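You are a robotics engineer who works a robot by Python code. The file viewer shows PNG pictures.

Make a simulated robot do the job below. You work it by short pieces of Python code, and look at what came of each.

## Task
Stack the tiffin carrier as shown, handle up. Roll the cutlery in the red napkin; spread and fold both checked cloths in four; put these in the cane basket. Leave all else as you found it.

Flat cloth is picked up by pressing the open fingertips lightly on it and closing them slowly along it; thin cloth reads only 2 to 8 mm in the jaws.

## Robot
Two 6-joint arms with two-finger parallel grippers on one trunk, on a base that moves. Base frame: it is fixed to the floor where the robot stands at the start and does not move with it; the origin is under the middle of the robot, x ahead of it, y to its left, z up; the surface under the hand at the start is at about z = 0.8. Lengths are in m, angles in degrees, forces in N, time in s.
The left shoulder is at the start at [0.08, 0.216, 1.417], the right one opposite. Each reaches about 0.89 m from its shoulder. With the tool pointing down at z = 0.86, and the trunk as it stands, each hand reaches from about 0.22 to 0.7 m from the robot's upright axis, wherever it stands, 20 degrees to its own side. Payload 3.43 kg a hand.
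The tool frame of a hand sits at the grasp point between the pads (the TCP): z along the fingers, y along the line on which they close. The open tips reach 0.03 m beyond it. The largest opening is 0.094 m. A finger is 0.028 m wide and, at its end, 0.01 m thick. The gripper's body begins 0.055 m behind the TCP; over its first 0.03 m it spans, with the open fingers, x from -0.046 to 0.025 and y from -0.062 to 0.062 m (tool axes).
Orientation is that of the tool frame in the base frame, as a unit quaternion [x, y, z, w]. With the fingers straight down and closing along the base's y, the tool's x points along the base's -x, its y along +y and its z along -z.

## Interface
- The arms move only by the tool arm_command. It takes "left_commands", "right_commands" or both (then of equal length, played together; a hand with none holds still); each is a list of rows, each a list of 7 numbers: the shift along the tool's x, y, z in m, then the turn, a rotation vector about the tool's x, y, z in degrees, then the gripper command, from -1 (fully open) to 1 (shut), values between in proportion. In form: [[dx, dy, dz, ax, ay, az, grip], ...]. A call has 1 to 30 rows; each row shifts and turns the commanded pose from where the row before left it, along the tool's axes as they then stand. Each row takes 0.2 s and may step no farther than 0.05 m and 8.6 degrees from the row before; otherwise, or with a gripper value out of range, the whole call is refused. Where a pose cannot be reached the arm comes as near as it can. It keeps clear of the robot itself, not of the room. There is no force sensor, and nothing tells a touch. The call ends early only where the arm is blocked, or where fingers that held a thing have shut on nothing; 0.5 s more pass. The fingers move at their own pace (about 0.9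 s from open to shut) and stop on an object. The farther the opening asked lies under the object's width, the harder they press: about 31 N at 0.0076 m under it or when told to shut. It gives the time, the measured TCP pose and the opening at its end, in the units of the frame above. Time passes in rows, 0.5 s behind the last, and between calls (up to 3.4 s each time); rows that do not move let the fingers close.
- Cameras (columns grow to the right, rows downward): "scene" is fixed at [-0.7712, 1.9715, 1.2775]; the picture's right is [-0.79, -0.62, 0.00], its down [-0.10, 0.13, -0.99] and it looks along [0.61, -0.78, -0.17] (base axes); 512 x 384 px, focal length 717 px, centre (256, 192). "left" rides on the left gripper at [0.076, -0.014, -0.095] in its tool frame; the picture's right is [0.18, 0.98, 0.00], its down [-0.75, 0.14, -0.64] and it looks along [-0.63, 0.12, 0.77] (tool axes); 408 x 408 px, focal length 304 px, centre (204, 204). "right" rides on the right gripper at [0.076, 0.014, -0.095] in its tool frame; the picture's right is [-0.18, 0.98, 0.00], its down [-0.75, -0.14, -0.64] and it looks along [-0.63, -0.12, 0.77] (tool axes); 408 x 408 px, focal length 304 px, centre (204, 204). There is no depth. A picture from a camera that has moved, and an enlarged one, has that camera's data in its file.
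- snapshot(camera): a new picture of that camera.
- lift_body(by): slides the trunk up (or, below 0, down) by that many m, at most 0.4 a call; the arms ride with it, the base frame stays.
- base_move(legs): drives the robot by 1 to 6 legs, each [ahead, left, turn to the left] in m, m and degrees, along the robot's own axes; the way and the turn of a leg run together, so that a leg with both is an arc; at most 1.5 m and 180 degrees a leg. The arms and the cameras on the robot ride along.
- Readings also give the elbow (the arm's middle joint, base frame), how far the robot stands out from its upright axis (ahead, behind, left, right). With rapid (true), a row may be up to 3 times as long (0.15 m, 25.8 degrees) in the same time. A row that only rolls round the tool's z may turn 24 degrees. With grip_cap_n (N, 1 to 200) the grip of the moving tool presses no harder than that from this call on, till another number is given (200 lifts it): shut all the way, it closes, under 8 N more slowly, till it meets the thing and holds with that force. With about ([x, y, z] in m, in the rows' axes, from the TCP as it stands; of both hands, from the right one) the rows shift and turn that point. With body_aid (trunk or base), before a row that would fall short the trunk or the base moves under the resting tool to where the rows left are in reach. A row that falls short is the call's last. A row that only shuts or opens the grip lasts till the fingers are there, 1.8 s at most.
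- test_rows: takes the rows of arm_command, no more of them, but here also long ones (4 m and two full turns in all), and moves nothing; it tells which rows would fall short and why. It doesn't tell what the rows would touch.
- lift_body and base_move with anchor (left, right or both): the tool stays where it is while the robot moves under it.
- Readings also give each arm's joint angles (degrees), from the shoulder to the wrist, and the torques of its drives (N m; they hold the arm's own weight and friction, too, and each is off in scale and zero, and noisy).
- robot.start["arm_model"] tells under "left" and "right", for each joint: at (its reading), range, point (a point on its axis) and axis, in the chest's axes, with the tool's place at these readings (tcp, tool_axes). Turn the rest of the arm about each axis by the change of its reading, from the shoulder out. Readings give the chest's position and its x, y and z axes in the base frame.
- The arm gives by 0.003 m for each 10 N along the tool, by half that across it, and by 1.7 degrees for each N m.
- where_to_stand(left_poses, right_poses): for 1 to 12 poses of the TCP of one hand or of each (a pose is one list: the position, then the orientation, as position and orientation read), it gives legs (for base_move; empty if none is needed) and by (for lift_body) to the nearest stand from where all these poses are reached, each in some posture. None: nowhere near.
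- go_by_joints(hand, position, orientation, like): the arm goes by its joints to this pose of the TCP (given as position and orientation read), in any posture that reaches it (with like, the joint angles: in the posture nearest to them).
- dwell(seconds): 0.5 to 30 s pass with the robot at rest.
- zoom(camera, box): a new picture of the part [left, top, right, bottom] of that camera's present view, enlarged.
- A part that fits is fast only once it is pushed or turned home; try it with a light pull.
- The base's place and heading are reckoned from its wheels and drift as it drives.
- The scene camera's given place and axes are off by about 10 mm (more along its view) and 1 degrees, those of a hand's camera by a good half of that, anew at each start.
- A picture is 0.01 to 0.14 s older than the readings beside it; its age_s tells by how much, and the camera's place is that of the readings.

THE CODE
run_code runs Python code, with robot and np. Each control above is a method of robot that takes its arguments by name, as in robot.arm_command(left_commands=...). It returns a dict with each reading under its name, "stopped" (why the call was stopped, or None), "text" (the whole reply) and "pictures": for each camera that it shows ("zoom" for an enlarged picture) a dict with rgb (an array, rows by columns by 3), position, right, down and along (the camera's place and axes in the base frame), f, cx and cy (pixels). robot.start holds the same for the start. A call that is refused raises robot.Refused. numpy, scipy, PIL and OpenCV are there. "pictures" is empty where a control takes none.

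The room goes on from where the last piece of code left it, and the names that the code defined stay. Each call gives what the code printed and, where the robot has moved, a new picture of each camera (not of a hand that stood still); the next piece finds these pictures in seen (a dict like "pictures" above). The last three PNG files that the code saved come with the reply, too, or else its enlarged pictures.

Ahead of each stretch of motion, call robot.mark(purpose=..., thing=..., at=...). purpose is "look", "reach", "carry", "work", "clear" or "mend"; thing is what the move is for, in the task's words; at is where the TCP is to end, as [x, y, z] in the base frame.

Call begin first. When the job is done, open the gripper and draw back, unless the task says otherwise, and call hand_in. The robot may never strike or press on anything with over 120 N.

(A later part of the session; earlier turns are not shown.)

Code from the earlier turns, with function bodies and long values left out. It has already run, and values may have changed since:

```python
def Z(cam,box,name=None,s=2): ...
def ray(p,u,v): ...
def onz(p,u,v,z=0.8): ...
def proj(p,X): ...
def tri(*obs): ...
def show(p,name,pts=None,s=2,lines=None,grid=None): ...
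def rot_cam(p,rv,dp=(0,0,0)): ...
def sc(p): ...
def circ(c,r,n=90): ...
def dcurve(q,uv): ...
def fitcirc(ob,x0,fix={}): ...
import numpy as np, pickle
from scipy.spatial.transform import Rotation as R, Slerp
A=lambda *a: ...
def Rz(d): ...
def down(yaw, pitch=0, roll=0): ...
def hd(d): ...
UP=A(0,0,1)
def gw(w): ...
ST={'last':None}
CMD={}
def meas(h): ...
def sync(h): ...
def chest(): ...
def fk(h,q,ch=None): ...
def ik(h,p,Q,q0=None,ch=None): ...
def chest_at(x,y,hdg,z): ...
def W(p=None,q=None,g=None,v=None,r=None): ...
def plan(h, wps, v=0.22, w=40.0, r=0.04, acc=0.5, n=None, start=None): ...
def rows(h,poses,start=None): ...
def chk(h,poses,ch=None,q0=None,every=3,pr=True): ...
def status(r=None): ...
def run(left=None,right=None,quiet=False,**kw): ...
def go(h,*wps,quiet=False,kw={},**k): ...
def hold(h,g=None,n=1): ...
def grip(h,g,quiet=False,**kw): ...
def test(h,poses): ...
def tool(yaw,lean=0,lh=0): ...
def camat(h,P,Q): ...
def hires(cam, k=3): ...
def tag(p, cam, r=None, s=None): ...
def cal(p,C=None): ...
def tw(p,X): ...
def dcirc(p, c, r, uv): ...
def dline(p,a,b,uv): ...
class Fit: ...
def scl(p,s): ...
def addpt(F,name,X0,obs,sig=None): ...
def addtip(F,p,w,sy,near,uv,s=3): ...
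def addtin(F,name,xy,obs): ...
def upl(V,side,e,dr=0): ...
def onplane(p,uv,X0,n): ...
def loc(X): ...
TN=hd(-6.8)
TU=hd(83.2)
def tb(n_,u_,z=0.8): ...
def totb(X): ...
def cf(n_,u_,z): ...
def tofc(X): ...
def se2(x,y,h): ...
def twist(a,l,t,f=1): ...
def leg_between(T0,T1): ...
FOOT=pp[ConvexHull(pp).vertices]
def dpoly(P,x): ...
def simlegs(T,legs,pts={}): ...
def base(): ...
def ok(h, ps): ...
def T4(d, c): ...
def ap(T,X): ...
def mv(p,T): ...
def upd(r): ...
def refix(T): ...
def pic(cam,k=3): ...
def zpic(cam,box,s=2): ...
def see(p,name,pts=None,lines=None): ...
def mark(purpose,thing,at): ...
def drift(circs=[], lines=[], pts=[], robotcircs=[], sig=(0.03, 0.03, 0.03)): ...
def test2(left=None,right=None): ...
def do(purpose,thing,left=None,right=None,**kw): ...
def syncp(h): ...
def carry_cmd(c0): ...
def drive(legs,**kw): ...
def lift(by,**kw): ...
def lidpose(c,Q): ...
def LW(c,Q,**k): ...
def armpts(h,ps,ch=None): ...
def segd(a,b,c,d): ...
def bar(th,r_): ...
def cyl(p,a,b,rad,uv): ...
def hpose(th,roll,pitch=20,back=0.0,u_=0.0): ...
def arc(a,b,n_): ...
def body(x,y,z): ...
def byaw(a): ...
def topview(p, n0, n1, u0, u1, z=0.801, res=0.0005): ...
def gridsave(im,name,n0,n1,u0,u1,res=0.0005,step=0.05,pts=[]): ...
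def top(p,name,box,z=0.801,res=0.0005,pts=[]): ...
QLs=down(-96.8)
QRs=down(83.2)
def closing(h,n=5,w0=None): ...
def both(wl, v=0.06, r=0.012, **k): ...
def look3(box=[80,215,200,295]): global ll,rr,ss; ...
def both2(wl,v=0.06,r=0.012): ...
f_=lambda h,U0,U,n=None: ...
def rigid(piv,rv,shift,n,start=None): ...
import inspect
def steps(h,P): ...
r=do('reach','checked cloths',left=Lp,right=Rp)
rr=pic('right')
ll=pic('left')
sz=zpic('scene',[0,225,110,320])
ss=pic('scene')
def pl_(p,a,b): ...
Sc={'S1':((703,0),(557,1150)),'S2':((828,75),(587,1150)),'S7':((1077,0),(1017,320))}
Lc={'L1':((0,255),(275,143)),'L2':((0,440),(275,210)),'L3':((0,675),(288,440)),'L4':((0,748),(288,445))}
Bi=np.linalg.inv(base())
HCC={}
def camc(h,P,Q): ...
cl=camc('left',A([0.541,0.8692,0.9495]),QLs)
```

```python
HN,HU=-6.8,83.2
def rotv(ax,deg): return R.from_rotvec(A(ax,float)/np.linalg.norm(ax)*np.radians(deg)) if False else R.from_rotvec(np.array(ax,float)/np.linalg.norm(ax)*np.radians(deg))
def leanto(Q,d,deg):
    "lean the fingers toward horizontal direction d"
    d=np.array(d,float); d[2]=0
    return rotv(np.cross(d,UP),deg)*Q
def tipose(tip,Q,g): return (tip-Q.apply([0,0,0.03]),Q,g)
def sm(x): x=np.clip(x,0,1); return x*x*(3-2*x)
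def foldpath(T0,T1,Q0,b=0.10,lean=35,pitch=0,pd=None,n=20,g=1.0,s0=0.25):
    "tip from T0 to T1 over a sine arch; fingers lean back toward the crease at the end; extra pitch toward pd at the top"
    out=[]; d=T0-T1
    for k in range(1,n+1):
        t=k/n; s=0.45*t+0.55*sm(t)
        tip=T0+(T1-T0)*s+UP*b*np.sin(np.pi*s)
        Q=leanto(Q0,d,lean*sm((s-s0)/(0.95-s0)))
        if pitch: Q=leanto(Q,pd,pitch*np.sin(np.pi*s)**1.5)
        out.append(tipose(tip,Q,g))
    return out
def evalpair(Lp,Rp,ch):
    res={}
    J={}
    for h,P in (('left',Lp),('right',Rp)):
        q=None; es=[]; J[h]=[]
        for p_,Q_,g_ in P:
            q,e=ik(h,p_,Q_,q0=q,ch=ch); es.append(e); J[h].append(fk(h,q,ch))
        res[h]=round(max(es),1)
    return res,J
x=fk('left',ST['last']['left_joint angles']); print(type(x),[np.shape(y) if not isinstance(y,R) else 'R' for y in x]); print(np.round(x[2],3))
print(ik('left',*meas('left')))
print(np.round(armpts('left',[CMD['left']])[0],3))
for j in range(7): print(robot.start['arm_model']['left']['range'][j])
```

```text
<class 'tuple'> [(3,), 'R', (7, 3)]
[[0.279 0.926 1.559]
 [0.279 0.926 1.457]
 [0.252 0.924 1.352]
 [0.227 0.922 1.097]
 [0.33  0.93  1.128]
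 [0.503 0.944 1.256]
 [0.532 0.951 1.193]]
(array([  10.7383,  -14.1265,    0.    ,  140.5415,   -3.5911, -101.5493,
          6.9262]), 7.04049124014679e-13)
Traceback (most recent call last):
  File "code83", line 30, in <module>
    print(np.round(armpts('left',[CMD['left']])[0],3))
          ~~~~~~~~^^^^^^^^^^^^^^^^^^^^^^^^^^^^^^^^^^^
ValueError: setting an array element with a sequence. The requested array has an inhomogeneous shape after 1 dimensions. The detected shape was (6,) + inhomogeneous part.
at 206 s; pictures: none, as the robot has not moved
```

```python
def evalpair(Lp,Rp,ch,ev=2):
    res={}; S={}
    ks=sorted(set(list(range(0,len(Lp),ev))+[len(Lp)-1]))
    qs={}
    for h,P in (('left',Lp),('right',Rp)):
        q=None; es=[]; S[h]=[]; qs[h]=[]
        for k in ks:
            p_,Q_,g_=P[k]
            q,e=ik(h,p_,Q_,q0=q,ch=ch); es.append(e); J=fk(h,q,ch)[2]; qs[h].append(q)
            S[h].append([(J[1],J[3]),(J[3],J[5]),(J[5],p_-Q_.apply([0,0,0.055]))])
        res[h]=(round(max(es),1),int(ks[int(np.argmax(es))]))
    dm=np.array([[[segd(*a,*b) for b in r_] for a in l_] for l_,r_ in zip(S['left'],S['right'])])
    hh=dm[:,2,2].min(); dm[:,2,2]=9
    return res,'arm gap %.3f hand gap %.3f'%(dm.min(),hh),'q6min',[round(min(q[5] for q in qs[h])) for h in qs],'q4max',[round(max(q[3] for q in qs[h])) for h in qs],'q4min',[round(min(q[3] for q in qs[h])) for h in qs]
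def stand(n,u,dh,z):
    p=tb(n,u,0); return chest_at(p[0],p[1],HN+dh,z)
def F1(pn=0,pf=0):
    QL=down(HN);QR=down(HN)
    L_=[tipose(tb(0.041,1.434,0.8),QL,1)]+foldpath(tb(0.041,1.434,0.8),tb(0.041,1.176,0.809),QL,lean=30,pitch=pn,pd=TN)
    R_=[tipose(tb(0.31,1.434,0.8),QR,1)]+foldpath(tb(0.31,1.434,0.8),tb(0.31,1.176,0.809),QR,lean=30,pitch=pf,pd=TN)
    return L_,R_
def F2(pn=0):
    QL=leanto(QLs,-TU,0);QR=leanto(QRs,TU,0)
    L_=[tipose(tb(0.041,1.292,0.8),QL,1)]+foldpath(tb(0.041,1.292,0.8),tb(0.295,1.292,0.811),QL,lean=30,pitch=pn,pd=TN)
    R_=[tipose(tb(0.041,1.172,0.8),QR,1)]+foldpath(tb(0.041,1.172,0.8),tb(0.295,1.172,0.811),QR,lean=30,pitch=pn,pd=TN)
    return L_,R_
for j in range(7): print(robot.start['arm_model']['left']['range'][j],end=' ')
print()
for (n_,u_,dh,z) in [(-0.205,1.10,30,1.42),(-0.205,1.10,35,1.40),(-0.205,1.14,25,1.40),(-0.205,1.16,30,1.42),(-0.205,1.14,30,1.38)]:
    ch=stand(n_,u_,dh,z); print((n_,u_,dh,z))
    print('  F1',*evalpair(*F1(15,0),ch)); print('  F2',*evalpair(*F2(),ch))
```

```text
[-107.0, 107.0] [-66.0, 124.0] [0.0, 0.0] [2.0, 147.0] [-164.0, 164.0] [-115.0, 115.0] [-172.0, 172.0] 
(-0.205, 1.1, 30, 1.42)
  F1 {'left': (0.0, 14), 'right': (121.0, 14)} arm gap 0.234 hand gap 0.259 q6min [-111, -81] q4max [127, 12] q4min [81, 2]
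  F2 {'left': (57.2, 20), 'right': (21.1, 14)} arm gap 0.120 hand gap 0.120 q6min [-115, -115] q4max [106, 121] q4min [12, 55]
(-0.205, 1.1, 35, 1.4)
  F1 {'left': (0.0, 6), 'right': (0.0, 2)} arm gap 0.074 hand gap 0.269 q6min [-113, -104] q4max [128, 103] q4min [83, 31]
  F2 {'left': (61.3, 20), 'right': (35.0, 14)} arm gap 0.120 hand gap 0.120 q6min [-115, -115] q4max [106, 127] q4min [12, 66]
(-0.205, 1.14, 25, 1.4)
  F1 {'left': (6.0, 16), 'right': (0.0, 8)} arm gap 0.064 hand gap 0.269 q6min [-115, -104] q4max [131, 100] q4min [82, 22]
  F2 {'left': (41.3, 20), 'right': (35.8, 14)} arm gap 0.120 hand gap 0.120 q6min [-115, -115] q4max [111, 126] q4min [12, 60]
(-0.205, 1.16, 30, 1.42)
  F1 {'left': (0.0, 12), 'right': (0.0, 8)} arm gap 0.051 hand gap 0.269 q6min [-113, -103] q4max [125, 102] q4min [71, 41]
  F2 {'left': (60.5, 20), 'right': (29.7, 14)} arm gap 0.120 hand gap 0.120 q6min [-115, -115] q4max [104, 127] q4min [13, 63]
(-0.205, 1.14, 30, 1.38)
  F1 {'left': (12.1, 16), 'right': (0.0, 6)} arm gap 0.051 hand gap 0.269 q6min [-115, -109] q4max [132, 106] q4min [83, 47]
  F2 {'left': (45.7, 20), 'right': (48.7, 14)} arm gap 0.120 hand gap 0.120 q6min [-115, -115] q4max [111, 132] q4min [12, 70]
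at 206 s; pictures: none, as the robot has not moved
```

```python
def foldpath(T0,T1,Q0,b=0.10,lean=35,pitch=0,pd=None,n=20,g=1.0,s0=0.25,pend=0):
    out=[]; d=T0-T1
    for k in range(1,n+1):
        t=k/n; s=0.45*t+0.55*sm(t)
        tip=T0+(T1-T0)*s+UP*b*np.sin(np.pi*s)
        Q=leanto(Q0,d,lean*sm((s-s0)/(0.95-s0)))
        pa=pitch*np.sin(np.pi*s)**1.5 if not pend else (pitch*sm(s/0.45) if s<0.45 else pitch+(pend-pitch)*sm((s-0.45)/0.55))
        if pa: Q=leanto(Q,pd,pa)
        out.append(tipose(tip,Q,g))
    return out
def F1(pn=0,pe=0,ln=30,lf=30):
    QL=down(HN);QR=down(HN)
    L_=[tipose(tb(0.041,1.434,0.8),QL,1)]+foldpath(tb(0.041,1.434,0.8),tb(0.041,1.176,0.809),QL,lean=ln,pitch=pn,pd=TN,pend=pe)
    R_=[tipose(tb(0.31,1.434,0.8),QR,1)]+foldpath(tb(0.31,1.434,0.8),tb(0.31,1.176,0.809),QR,lean=lf)
    return L_,R_
def F2(pn=0):
    QL=QLs;QR=QRs
    L_=[tipose(tb(0.31,1.292,0.8),QL,1)]+foldpath(tb(0.31,1.292,0.8),tb(0.055,1.292,0.811),QL,lean=30,s0=0.05)
    R_=[tipose(tb(0.31,1.172,0.8),QR,1)]+foldpath(tb(0.31,1.172,0.8),tb(0.055,1.172,0.811),QR,lean=30,s0=0.05)
    return L_,R_
for (n_,u_,dh,z) in [(-0.205,1.04,35,1.34),(-0.205,1.04,45,1.38),(-0.205,1.0,45,1.36),(-0.205,1.06,38,1.38),(-0.205,1.08,30,1.36)]:
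    ch=stand(n_,u_,dh,z); print((n_,u_,dh,z))
    print('  F1',*evalpair(*F1(25,22,25,30),ch)); print('  F2',*evalpair(*F2(),ch))
```

```text
(-0.205, 1.04, 35, 1.34)
  F1 {'left': (0.0, 0), 'right': (143.5, 16)} arm gap 0.237 hand gap 0.266 q6min [-110, -91] q4max [140, 12] q4min [107, 2]
  F2 {'left': (0.0, 8), 'right': (10.6, 8)} arm gap 0.119 hand gap 0.120 q6min [-110, -115] q4max [127, 131] q4min [49, 94]
(-0.205, 1.04, 45, 1.38)
  F1 {'left': (0.0, 6), 'right': (0.0, 6)} arm gap 0.140 hand gap 0.269 q6min [-102, -107] q4max [129, 107] q4min [94, 33]
  F2 {'left': (201.0, 18), 'right': (0.0, 8)} arm gap 0.120 hand gap 0.120 q6min [-85, -112] q4max [13, 131] q4min [2, 95]
(-0.205, 1.0, 45, 1.36)
  F1 {'left': (0.0, 6), 'right': (144.8, 16)} arm gap 0.241 hand gap 0.265 q6min [-106, -89] q4max [131, 12] q4min [93, 2]
  F2 {'left': (200.6, 18), 'right': (2.3, 8)} arm gap 0.119 hand gap 0.119 q6min [-87, -115] q4max [12, 128] q4min [2, 94]
(-0.205, 1.06, 38, 1.38)
  F1 {'left': (0.0, 16), 'right': (0.0, 8)} arm gap 0.139 hand gap 0.269 q6min [-102, -106] q4max [133, 104] q4min [101, 20]
  F2 {'left': (0.0, 14), 'right': (0.0, 12)} arm gap 0.120 hand gap 0.120 q6min [-103, -112] q4max [119, 130] q4min [26, 93]
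(-0.205, 1.08, 30, 1.36)
  F1 {'left': (0.0, 4), 'right': (136.5, 14)} arm gap 0.234 hand gap 0.268 q6min [-106, -89] q4max [139, 12] q4min [106, 2]
  F2 {'left': (0.0, 6), 'right': (0.1, 8)} arm gap 0.120 hand gap 0.120 q6min [-108, -115] q4max [127, 131] q4min [53, 92]
at 206 s; pictures: none, as the robot has not moved
```

```python
ch=stand(-0.2,1.075,37,1.375)
print('  F1',*evalpair(*F1(25,22,25,30),ch)); print('  F2',*evalpair(*F2(),ch))
p=tb(-0.2,1.075,0); T1=se2(p[0],p[1],HN+37)
lg=leg_between(base(),T1); print(lg)
for f_ in np.linspace(0,1,6):
    Tt=base()@twist(np.array(lg)*f_) if True else None
    print(totb(np.r_[Tt[:2,2],0]).round(3))
```

```text
F1 {'left': (0.0, 4), 'right': (0.0, 6)} arm gap 0.130 hand gap 0.269 q6min [-103, -108] q4max [135, 107] q4min [102, 36]
  F2 {'left': (0.0, 16), 'right': (0.0, 8)} arm gap 0.120 hand gap 0.120 q6min [-104, -112] q4max [121, 132] q4min [37, 95]
[0.11189683216299796, 0.14158448061047318, 36.379999999999974]
Traceback (most recent call last):
  File "code86", line 6, in <module>
    Tt=base()@twist(np.array(lg)*f_) if True else None
              ~~~~~^^^^^^^^^^^^^^^^^
TypeError: twist() missing 2 required positional arguments: 'l' and 't'
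at 206 s; pictures: none, as the robot has not moved
```

```python
robot.mark(purpose='reach',thing='blue checked cloth',at=[float(x) for x in tb(0.31,1.434,0.83)])
r=drive([lg])
print(r['stopped'])
rr=pic('right');ll=pic('left')
see(rr,'a.png');see(ll,'b.png')
top(rr,'c.png',(-0.1,0.5,1.05,1.65),0.801,0.0006)
print(totb(np.r_[base()[:2,2],0]), byaw(0))
```

```text
t=209.0 stopped=None base=[0.2571, 0.8831, 29.82] chest z=1.457
 left p=[0.4478 1.3185 1.0694] w=0.0938 off(mm)=[-0.8 -3.4 -0.5] rot 0.1 q=[10.7, -14.2, 0.0, 140.6, -3.6, -101.6, 6.9] tq=[0.34, 3.72, -0.05, 6.98, 0.13, 0.57, 0.02]
 right p=[0.615  1.1017 0.9691] w=0.0609 off(mm)=[ 1.2 -2.9 -0.8] rot 0.5 q=[-30.9, 2.5, 0.0, 107.0, 6.3, -96.1, -23.3] tq=[-0.34, 10.48, -1.12, 7.34, -0.06, 0.39, -0.1]
[0.47, 0.36, 0.35, 0.37] None
None
[-0.1987  1.0803  0.    ] 29.82
at 209 s; pictures: scene, right, left, a.png, b.png, c.png
```

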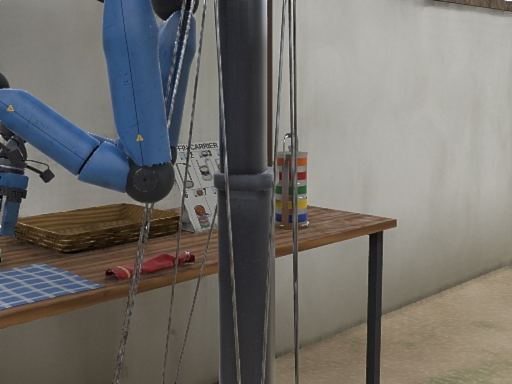

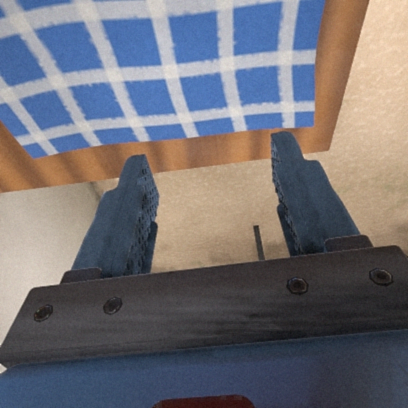

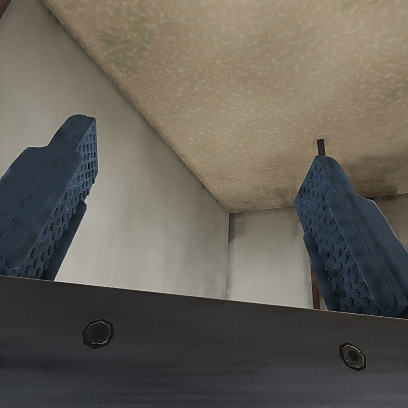

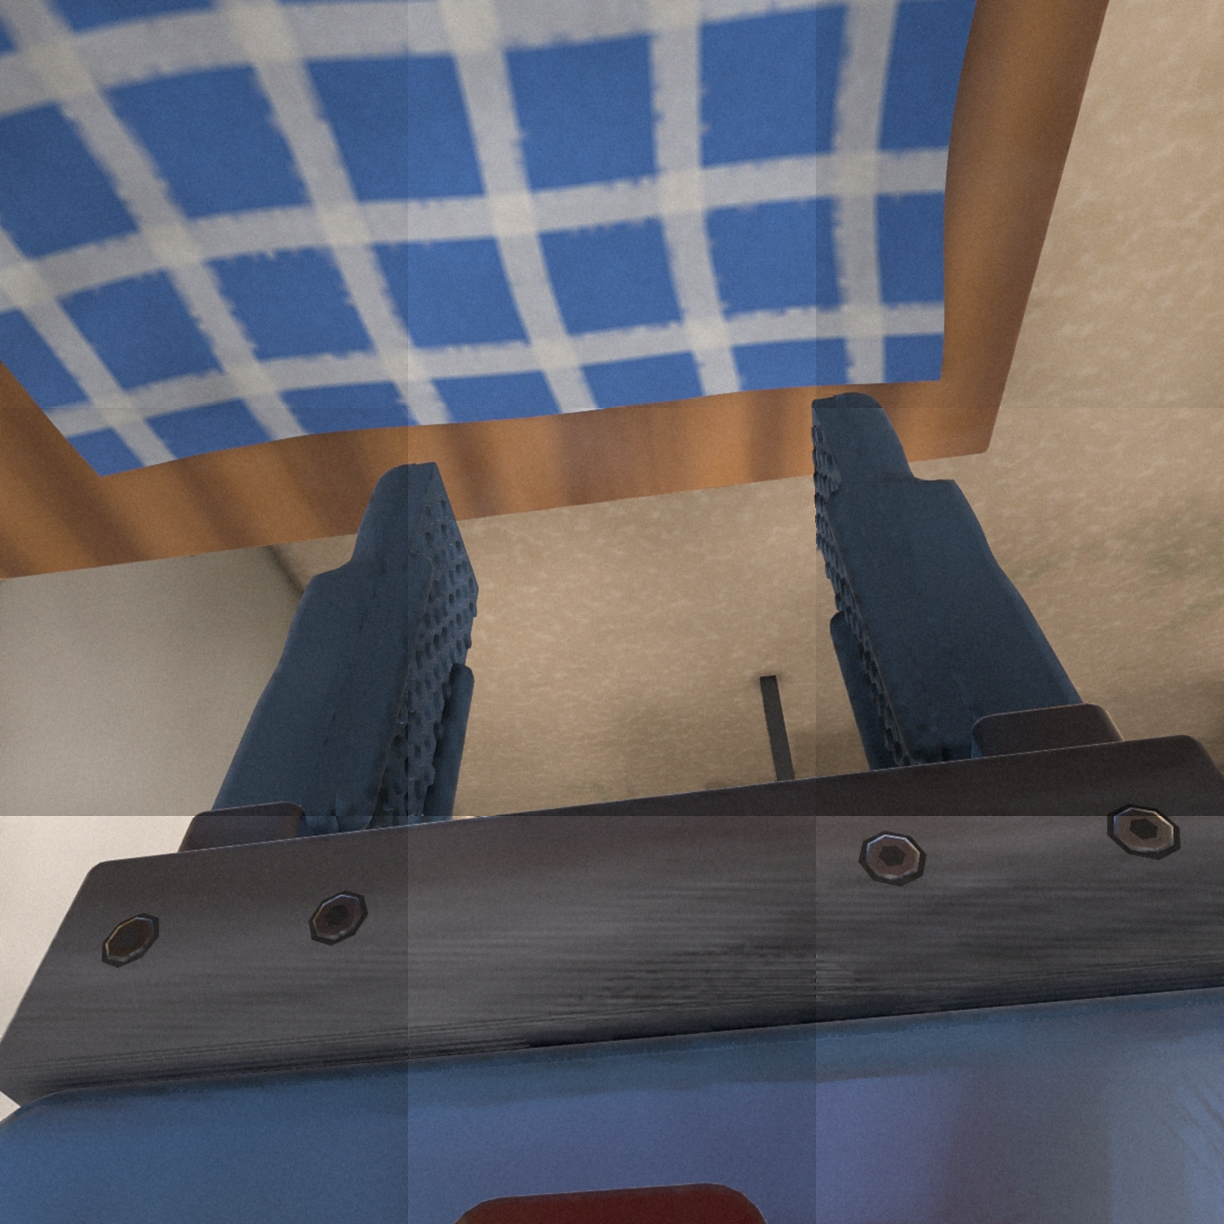

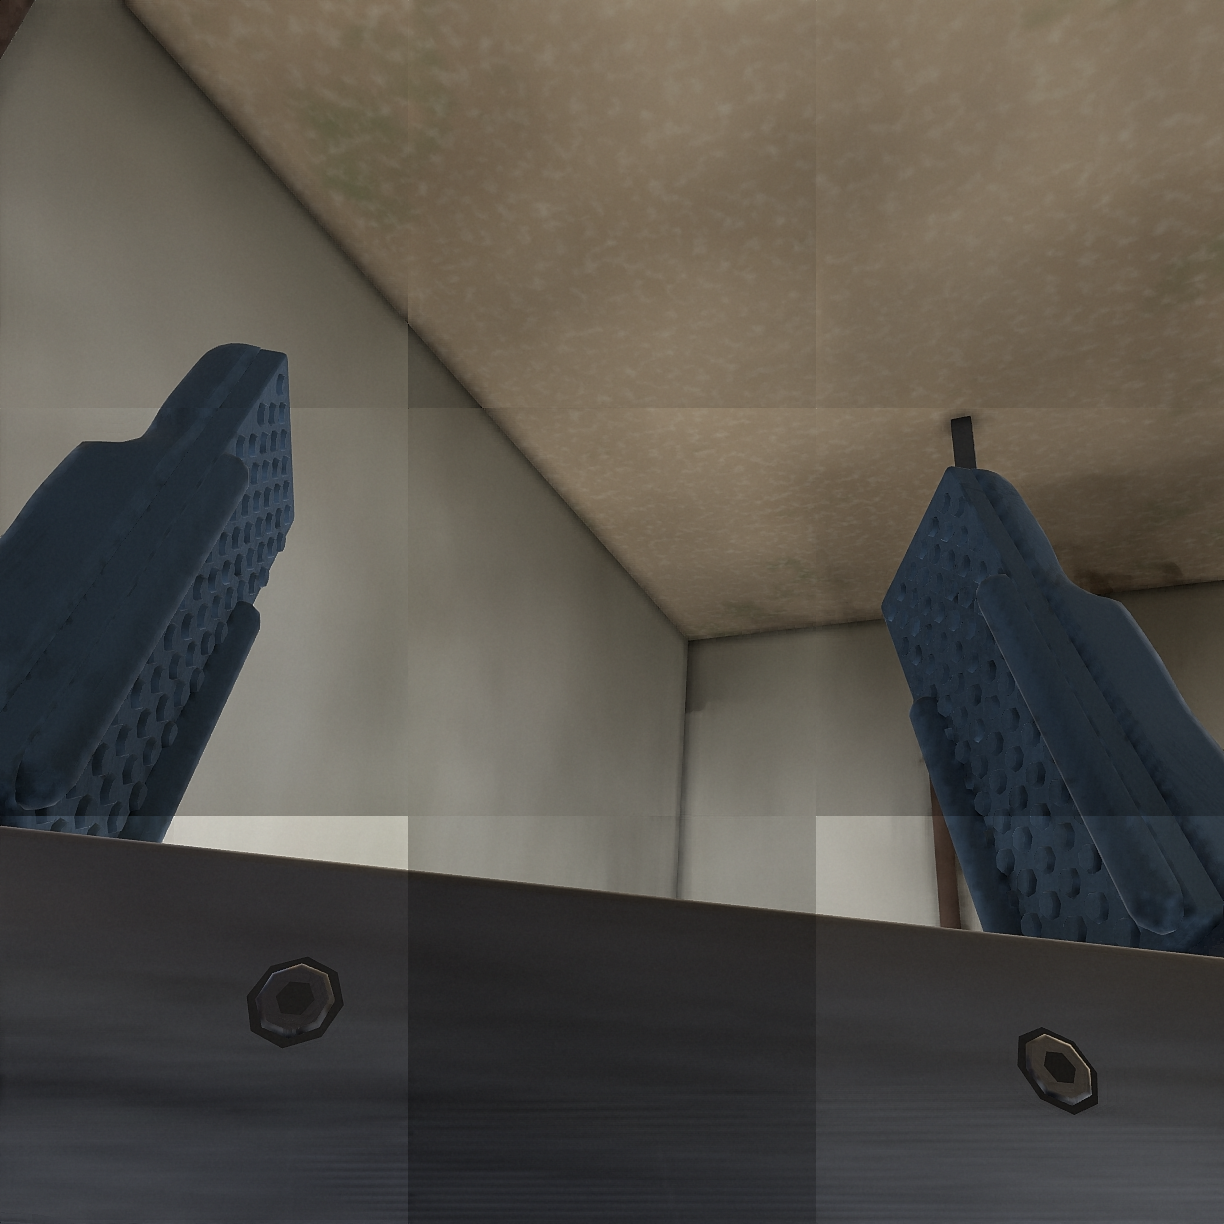

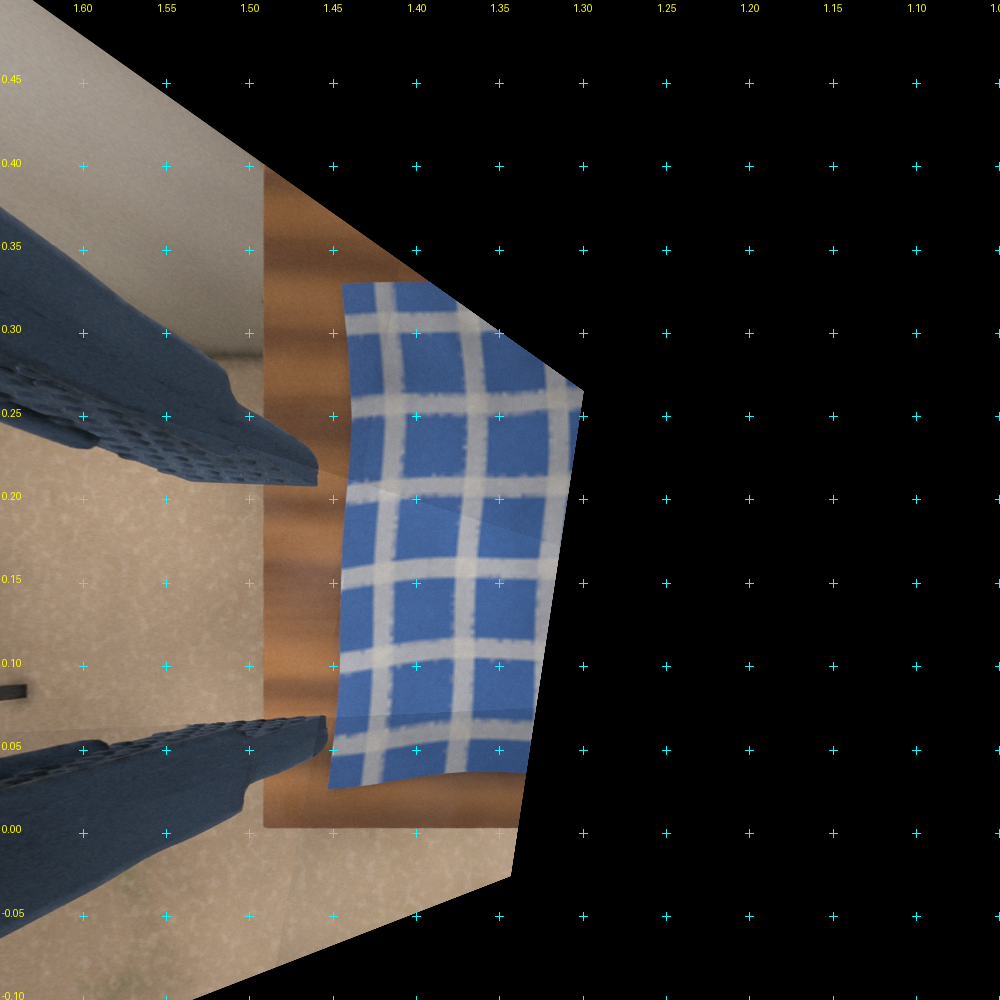

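```python
T=np.eye(4); T[:3,3]=-0.0038*TN+0.004*TU; refix(T); rr=mv(rr,T)
for nm,(u,v) in dict(farL=(102,477),nearL=(941,378),tc=(989,452),h1=(175,459),h2=(850,385)).items(): print(nm,totb(onz(cal(rr),u,v,0.801)).round(4))
print('nearR',totb(onz(cal(sz),846,497,0.801)).round(4),'farR',totb(onz(cal(sz),337,305,0.801)).round(4))
QF=down(HN)
PN=tb(0.040,1.439,0.83); PF=tb(0.310,1.4315,0.83)
robot.mark(purpose='reach',thing='blue checked cloth',at=[float(x) for x in PF])
r=lift(-0.08)
sync('left');sync('right')
print(CMD['left'][2],CMD['right'][2])
Lp=plan('left',[W(PN+UP*0.09-TN*0.01,QF,g=gw(0.022)),W(PN+UP*0.04)],v=0.2,w=40)
Rp=plan('right',[W(PF+UP*0.075-TN*0.02,QF,g=gw(0.022)),W(PF+UP*0.04)],v=0.2,w=40)
n_=max(len(Lp),len(Rp))
Lp=plan('left',[W(PN+UP*0.09-TN*0.01,QF,g=gw(0.022)),W(PN+UP*0.04)],v=0.2,w=40,n=n_)
Rp=plan('right',[W(PF+UP*0.075-TN*0.02,QF,g=gw(0.022)),W(PF+UP*0.04)],v=0.2,w=40,n=n_)
print(n_,steps('left',Lp),steps('right',Rp),evalpair(Lp,Rp,chest()))
print(test2(Lp,Rp))
```

```text
farL [0.3254 1.4496 0.801 ]
nearL [0.0229 1.4566 0.801 ]
tc [-0.0011  1.4962  0.801 ]
h1 [0.2955 1.4459 0.801 ]
h2 [0.0543 1.4542 0.801 ]
nearR [0.0255 1.1543 0.801 ] farR [0.3282 1.1469 0.801 ]
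t=210.5 stopped=None base=[0.2538, 0.8873, 29.82] chest z=1.377
 left p=[0.4447 1.3212 0.9904] w=0.0938 off(mm)=[-0.7 -4.9  0.5] rot 0.1 q=[10.7, -14.2, 0.0, 140.7, -3.6, -101.6, 6.9] tq=[0.03, 2.83, -0.22, 6.76, 0.07, 0.71, 0.06]
 right p=[0.6119 1.105  0.89  ] w=0.0609 off(mm)=[ 1.4 -3.8  0.1] rot 0.5 q=[-30.9, 2.5, 0.0, 107.0, 6.3, -96.2, -23.3] tq=[0.43, 10.46, -1.21, 7.68, 0.05, 0.52, -0.12]
-1.0 -0.2765957446808508
16 (np.float64(0.021927115429161176), np.float64(5.13425406917184)) (np.float64(0.025332022820391775), np.float64(7.047230839768375)) ({'left': (1.4, 12), 'right': (0.0, 12)}, 'arm gap 0.220 hand gap 0.243', 'q6min', [-115, -100], 'q4max', [140, 106], 'q4min', [110, 49])
True
at 211 s; pictures: scene, right, left
```

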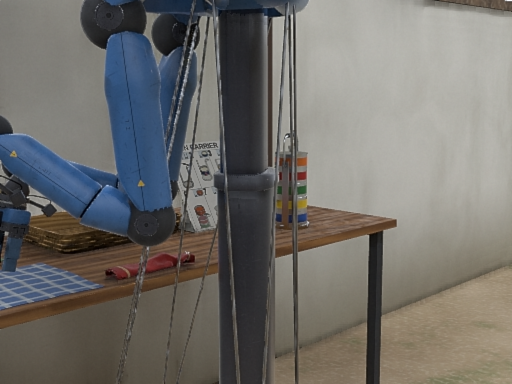

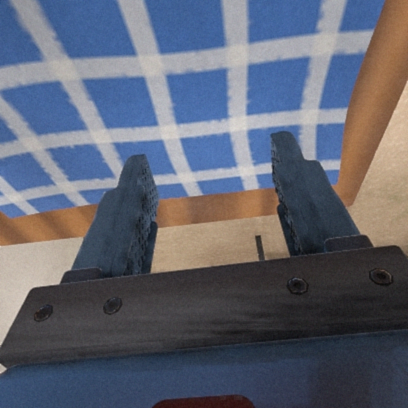

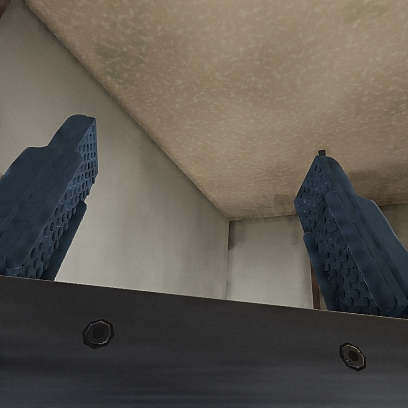

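```python
Lp=plan('left',[W(PN+UP*0.065-TN*0.005,QF,g=gw(0.022)),W(PN+UP*0.025)],v=0.2,w=40,n=16)
Rp=plan('right',[W(PF+UP*0.06-TN*0.015,QF,g=gw(0.022)),W(PF+UP*0.025)],v=0.2,w=40,n=16)
print(steps('left',Lp),steps('right',Rp),evalpair(Lp,Rp,chest()))
r=do('reach','blue checked cloth',left=Lp,right=Rp)
rr=pic('right');ll=pic('left')
def foot(P,Q,w,z=0.801):
    "fingertip outlines on the table"
    x=Q.apply([1,0,0]);y=Q.apply([0,1,0]);c=A([P[0],P[1],z]);out=[]
    for s in(-1,1):
        out.append([c+x*a+y*s*b for a,b in [(-0.014,w/2),(0.014,w/2),(0.014,w/2+0.01),(-0.014,w/2+0.01)]])
    return out
def fpts(*a): return [totb(p)[:2] for o_ in foot(*a) for p in o_]
top(ll,'a.png',(-0.02,0.14,1.37,1.53),0.801,0.0002,pts=fpts(PN,QF,0.022))
top(rr,'b.png',(0.24,0.40,1.36,1.52),0.801,0.0002,pts=fpts(PF,QF,0.022))
```

```text
(np.float64(0.019069877776982175), np.float64(5.0128966109399355)) (np.float64(0.02436138973909333), np.float64(7.021836842724919)) ({'left': (0.0, 0), 'right': (0.0, 12)}, 'arm gap 0.221 hand gap 0.245', 'q6min', [-112, -98], 'q4max', [140, 106], 'q4min', [108, 45])
t=214.7 stopped=None base=[0.2538, 0.8873, 29.82] chest z=1.377
 left p=[0.5368 1.2112 0.8546] w=0.0371 off(mm)=[ 0.2  0.2 -0.4] rot 0.3 q=[-12.4, -2.7, 0.0, 107.7, -0.2, -104.9, -24.0] tq=[0.03, 7.25, -0.23, 7.29, 0.16, 0.05, 0.09]
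 right p=[0.804  1.171  0.8543] w=0.0221 off(mm)=[ 0.2 -0.6 -0.7] rot 0.3 q=[-19.6, 39.9, 0.0, 45.2, 0.2, -85.1, 55.9] tq=[-0.47, 20.48, -0.97, 7.16, -0.06, 0.05, -0.02]
at 215 s; pictures: scene, right, left, a.png, b.png
```

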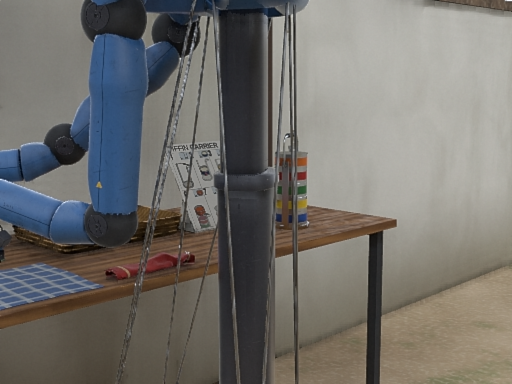

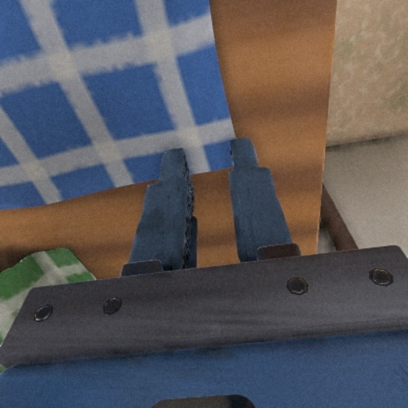

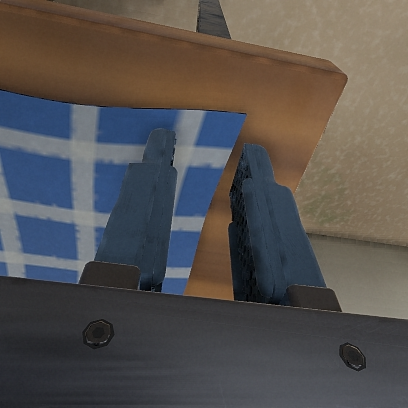

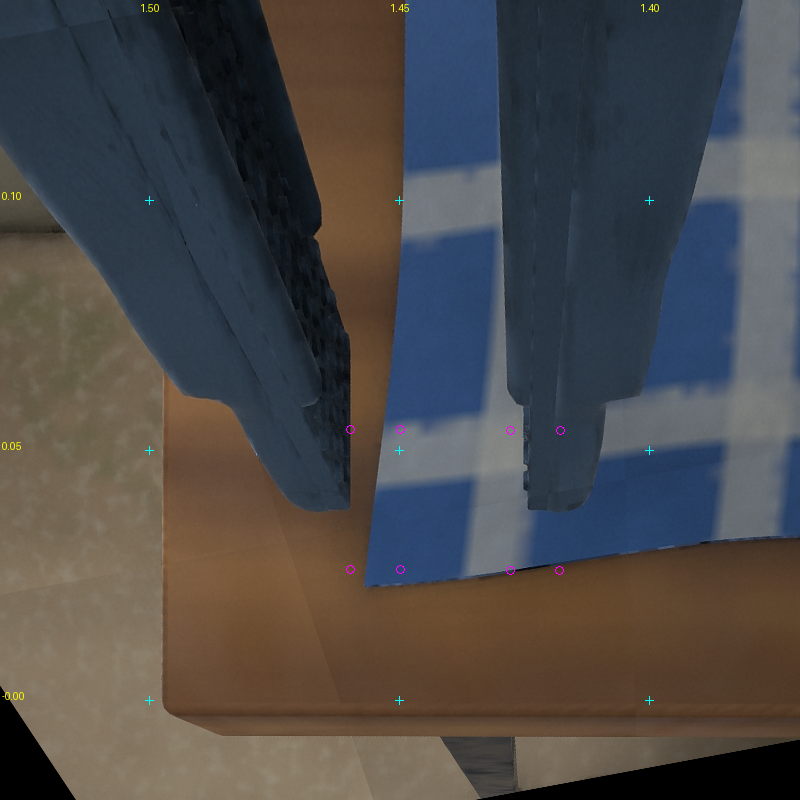

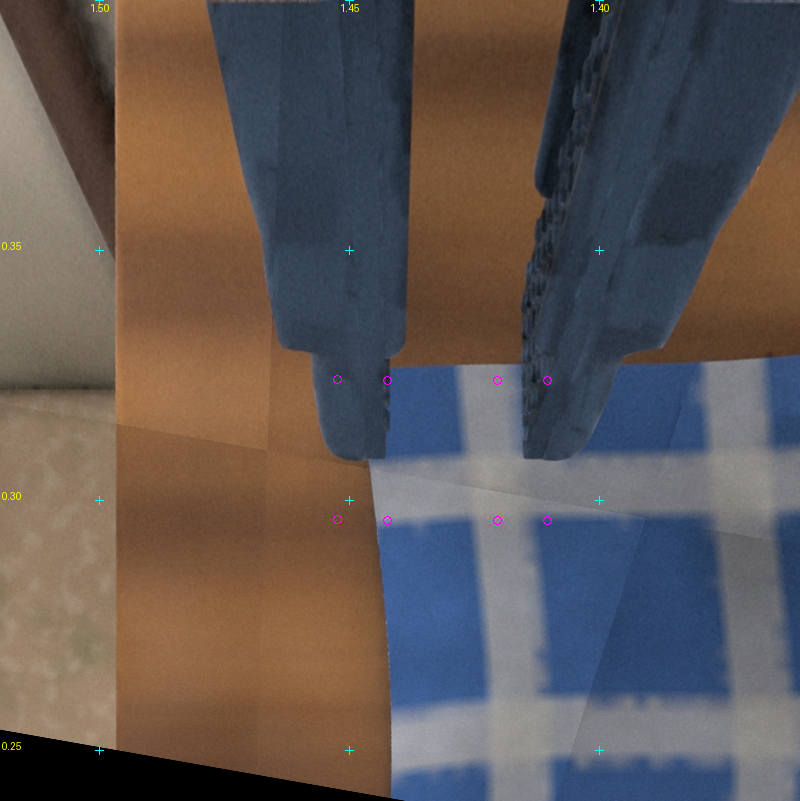

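```python
PN=tb(0.041,1.438,0.83); PF=tb(0.310,1.4305,0.83)
def pinchrows(P,Q,o=0.022,steps_=(0.017,0.012),up=0.0):
    out=[(P+UP*0.0001*(k%2),Q,gw(w_)) for k,w_ in enumerate((o,)+tuple(steps_),1)]
    out+=[(P+UP*0.0002,Q,1.0),(P+UP*0.0003,Q,1.0),(P+UP*0.0005,Q,1.0),(P+UP*(0.0008+up),Q,1.0)]
    return out
Lp=plan('left',[W(PN+UP*0.004),W(PN)],v=0.05,n=4)+pinchrows(PN,QF)
Rp=plan('right',[W(PF+UP*0.004),W(PF)],v=0.05,n=4)+pinchrows(PF,QF)
r=do('reach','blue checked cloth',left=Lp,right=Rp,grip_cap_n=20)
rr=pic('right');ll=pic('left');see(ll,'a.png');see(rr,'b.png')
```

```text
t=223.5 stopped=None base=[0.2538, 0.8873, 29.82] chest z=1.377
 left p=[0.5376 1.2099 0.8317] w=0.0000 off(mm)=[0.2 0.  0.9] rot 0.2 q=[-12.5, -3.0, 0.0, 103.8, 0.0, -100.7, -23.9] tq=[0.12, 6.22, -0.05, 5.63, 0.03, 0.36, 0.03]
 right p=[0.8032 1.1701 0.8316] w=0.0000 off(mm)=[-0.5 -0.5  0.8] rot 0.3 q=[-19.6, 41.5, 0.0, 38.1, 0.0, -79.4, 56.0] tq=[0.02, 19.79, -0.29, 5.71, 0.0, 0.15, 0.07]
at 223 s; pictures: scene, right, left, a.png, b.png
```

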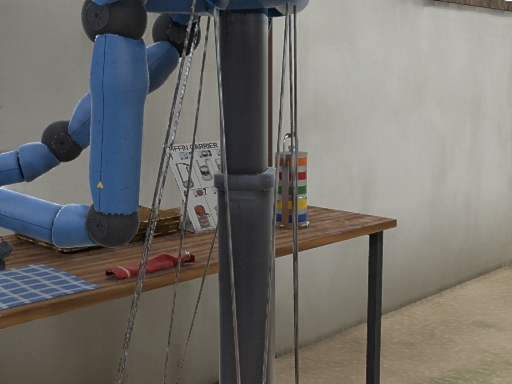

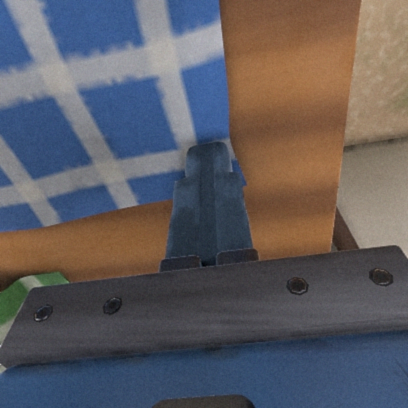

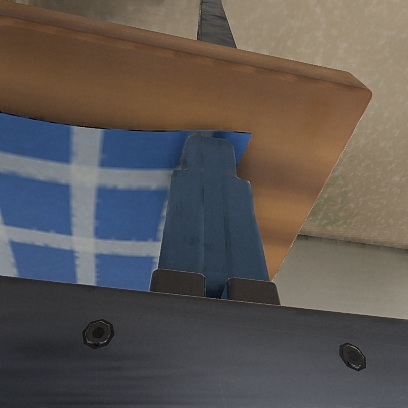

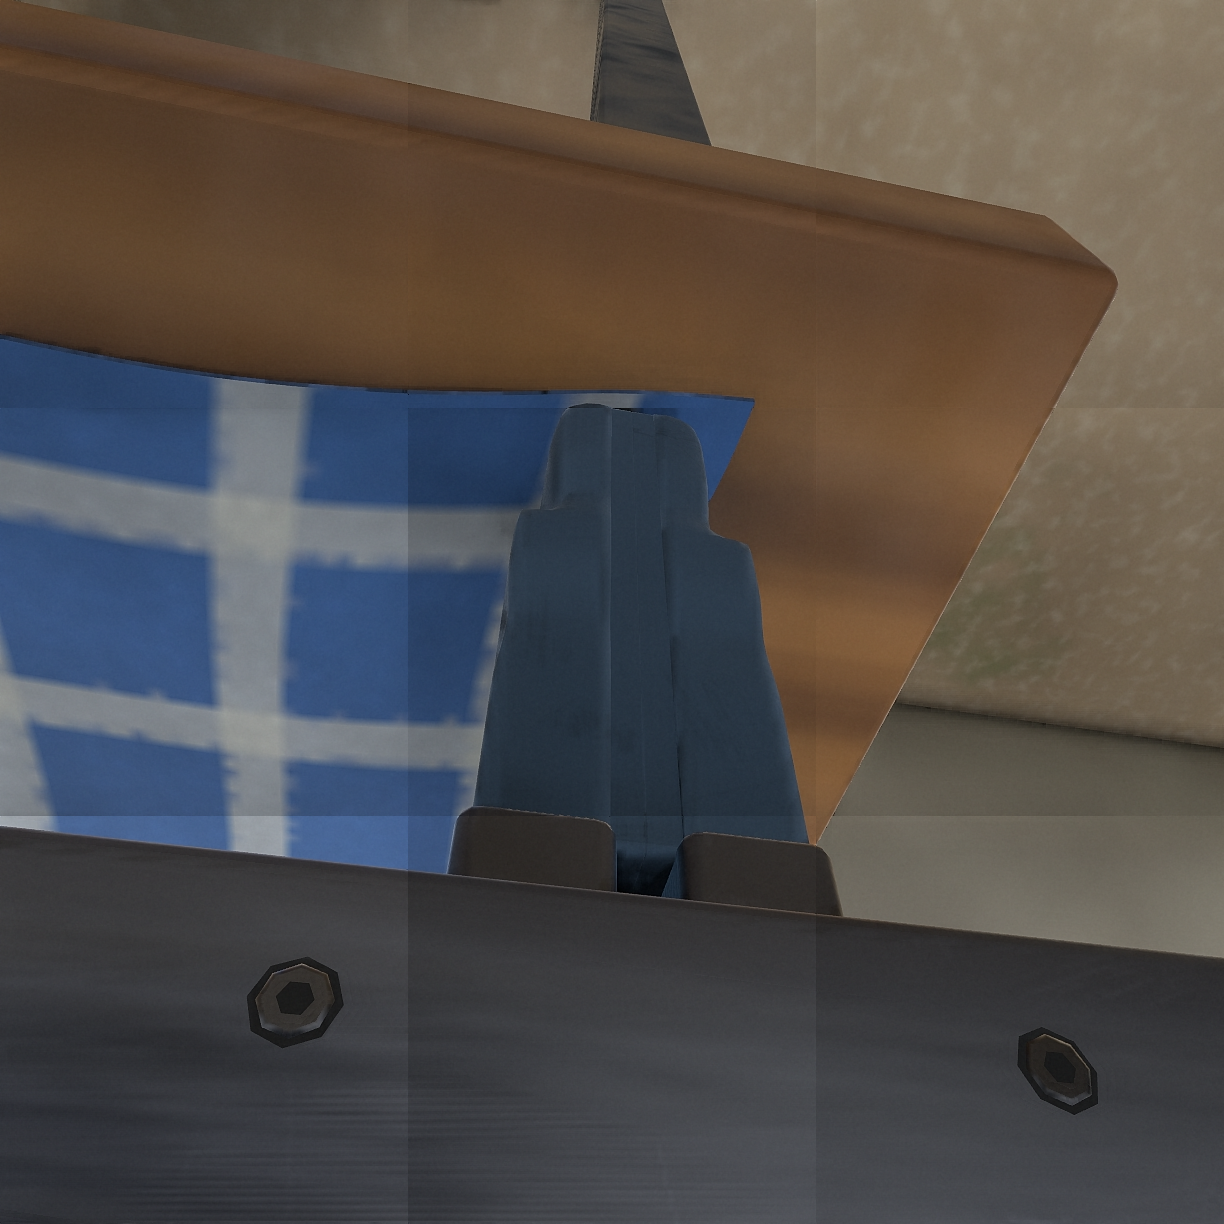

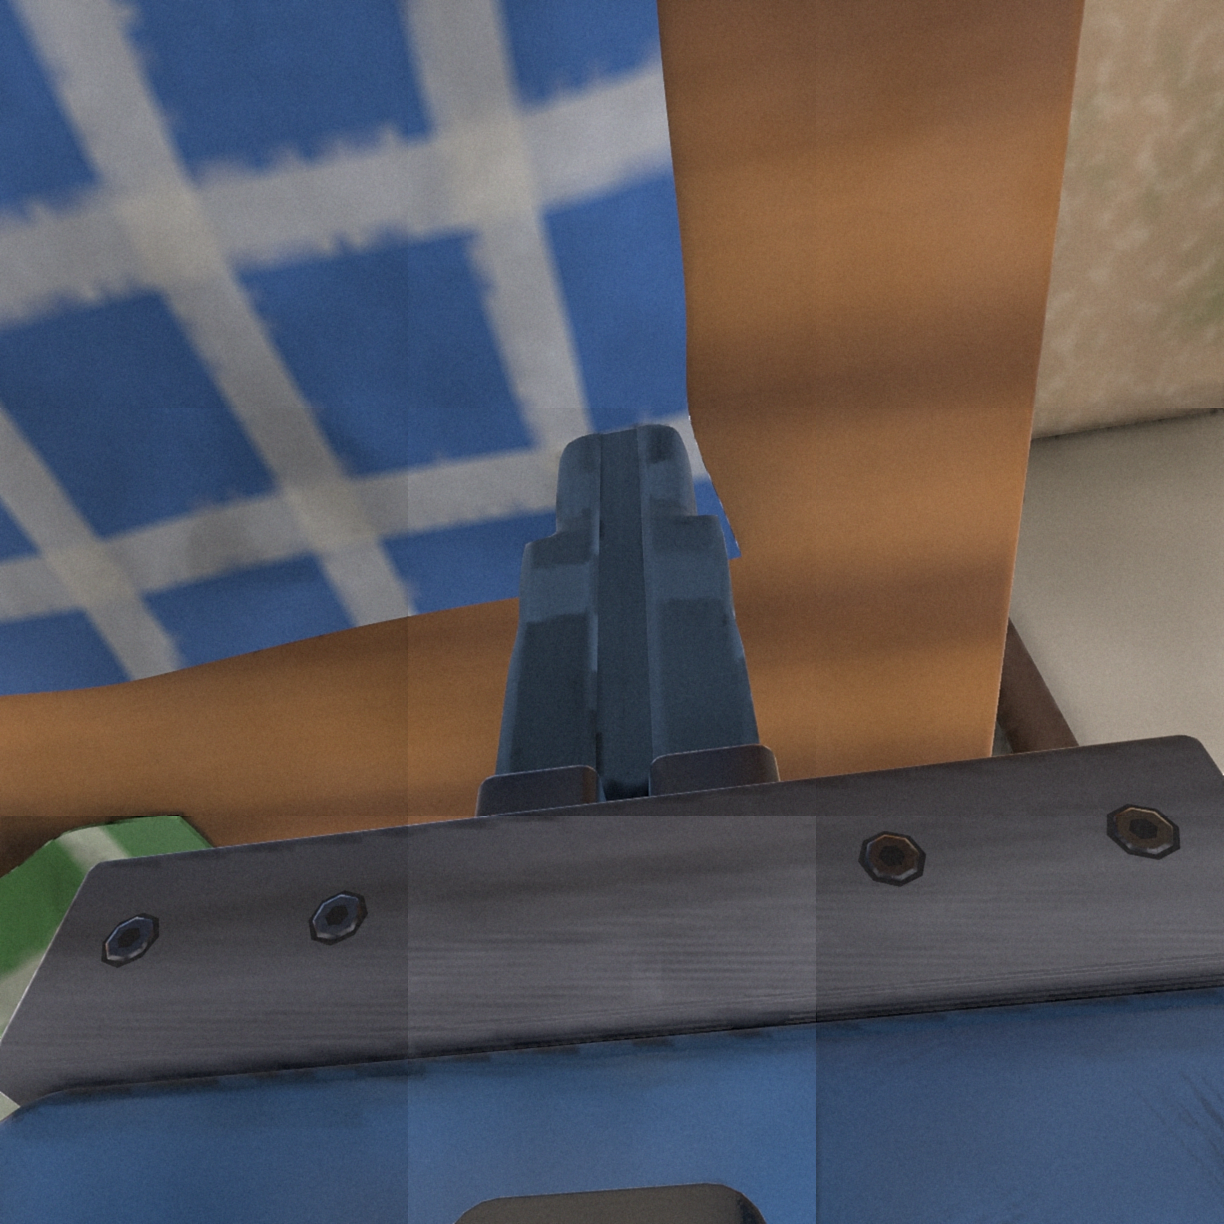

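```python
print([totb(onz(cal(ll),u,v,0.801)).round(4) for u,v in [(755,400),(712,490),(645,395),(560,393),(307,385)]])
print([totb(onz(cal(rr),u,v,0.801)).round(4) for u,v in [(741,556),(690,415),(665,100),(415,615)]])
s2=zpic('scene',[0,225,110,320]); see(s2,'c.png')
top(ll,'a.png',(-0.02,0.14,1.37,1.53),0.801,0.0002)
top(rr,'b.png',(0.24,0.40,1.36,1.52),0.801,0.0002)
print(closing('left'))
```

```text
[array([0.0228, 1.4551, 0.801 ]), array([0.0383, 1.4529, 0.801 ]), array([0.0249, 1.4397, 0.801 ]), array([0.0268, 1.4278, 0.801 ]), array([0.032 , 1.3929, 0.801 ])]
[array([0.3248, 1.4475, 0.801 ]), array([0.2953, 1.4417, 0.801 ]), array([0.2497, 1.444 , 0.801 ]), array([0.3275, 1.385 , 0.801 ])]
[(array([0.5374, 1.2099, 0.8308]), Rotation.from_matrix(array([[-0.993 ,  0.1184,  0.    ],
                            [ 0.1184,  0.993 ,  0.    ],
                            [ 0.    ,  0.    , -1.    ]])), 1.0), (array([0.5374, 1.2099, 0.8308]), Rotation.from_matrix(array([[-0.993 ,  0.1184,  0.    ],
                            [ 0.1184,  0.993 ,  0.    ],
                            [ 0.    ,  0.    , -1.    ]])), 1.0), (array([0.5374, 1.2099, 0.8308]), Rotation.from_matrix(array([[-0.993 ,  0.1184,  0.    ],
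                            [ 0.1184,  0.993 ,  0.    ],
                            [ 0.    ,  0.    , -1.    ]])), 1.0), (array([0.5374, 1.2099, 0.8308]), Rotation.from_matrix(array([[-0.993 ,  0.1184,  0.    ],
                            [ 0.1184,  0.993 ,  0.    ],
                            [ 0.    ,  0.    , -1.    ]])), 1.0), (array([0.5374, 1.2099, 0.8308]), Rotation.from_matrix(array([[-0.993 ,  0.1184,  0.    ],
                            [ 0.1184,  0.993 ,  0.    ],
                            [ 0.    ,  0.    , -1.    ]])), 1.0)]
at 223 s; pictures: c.png, a.png, b.png
```

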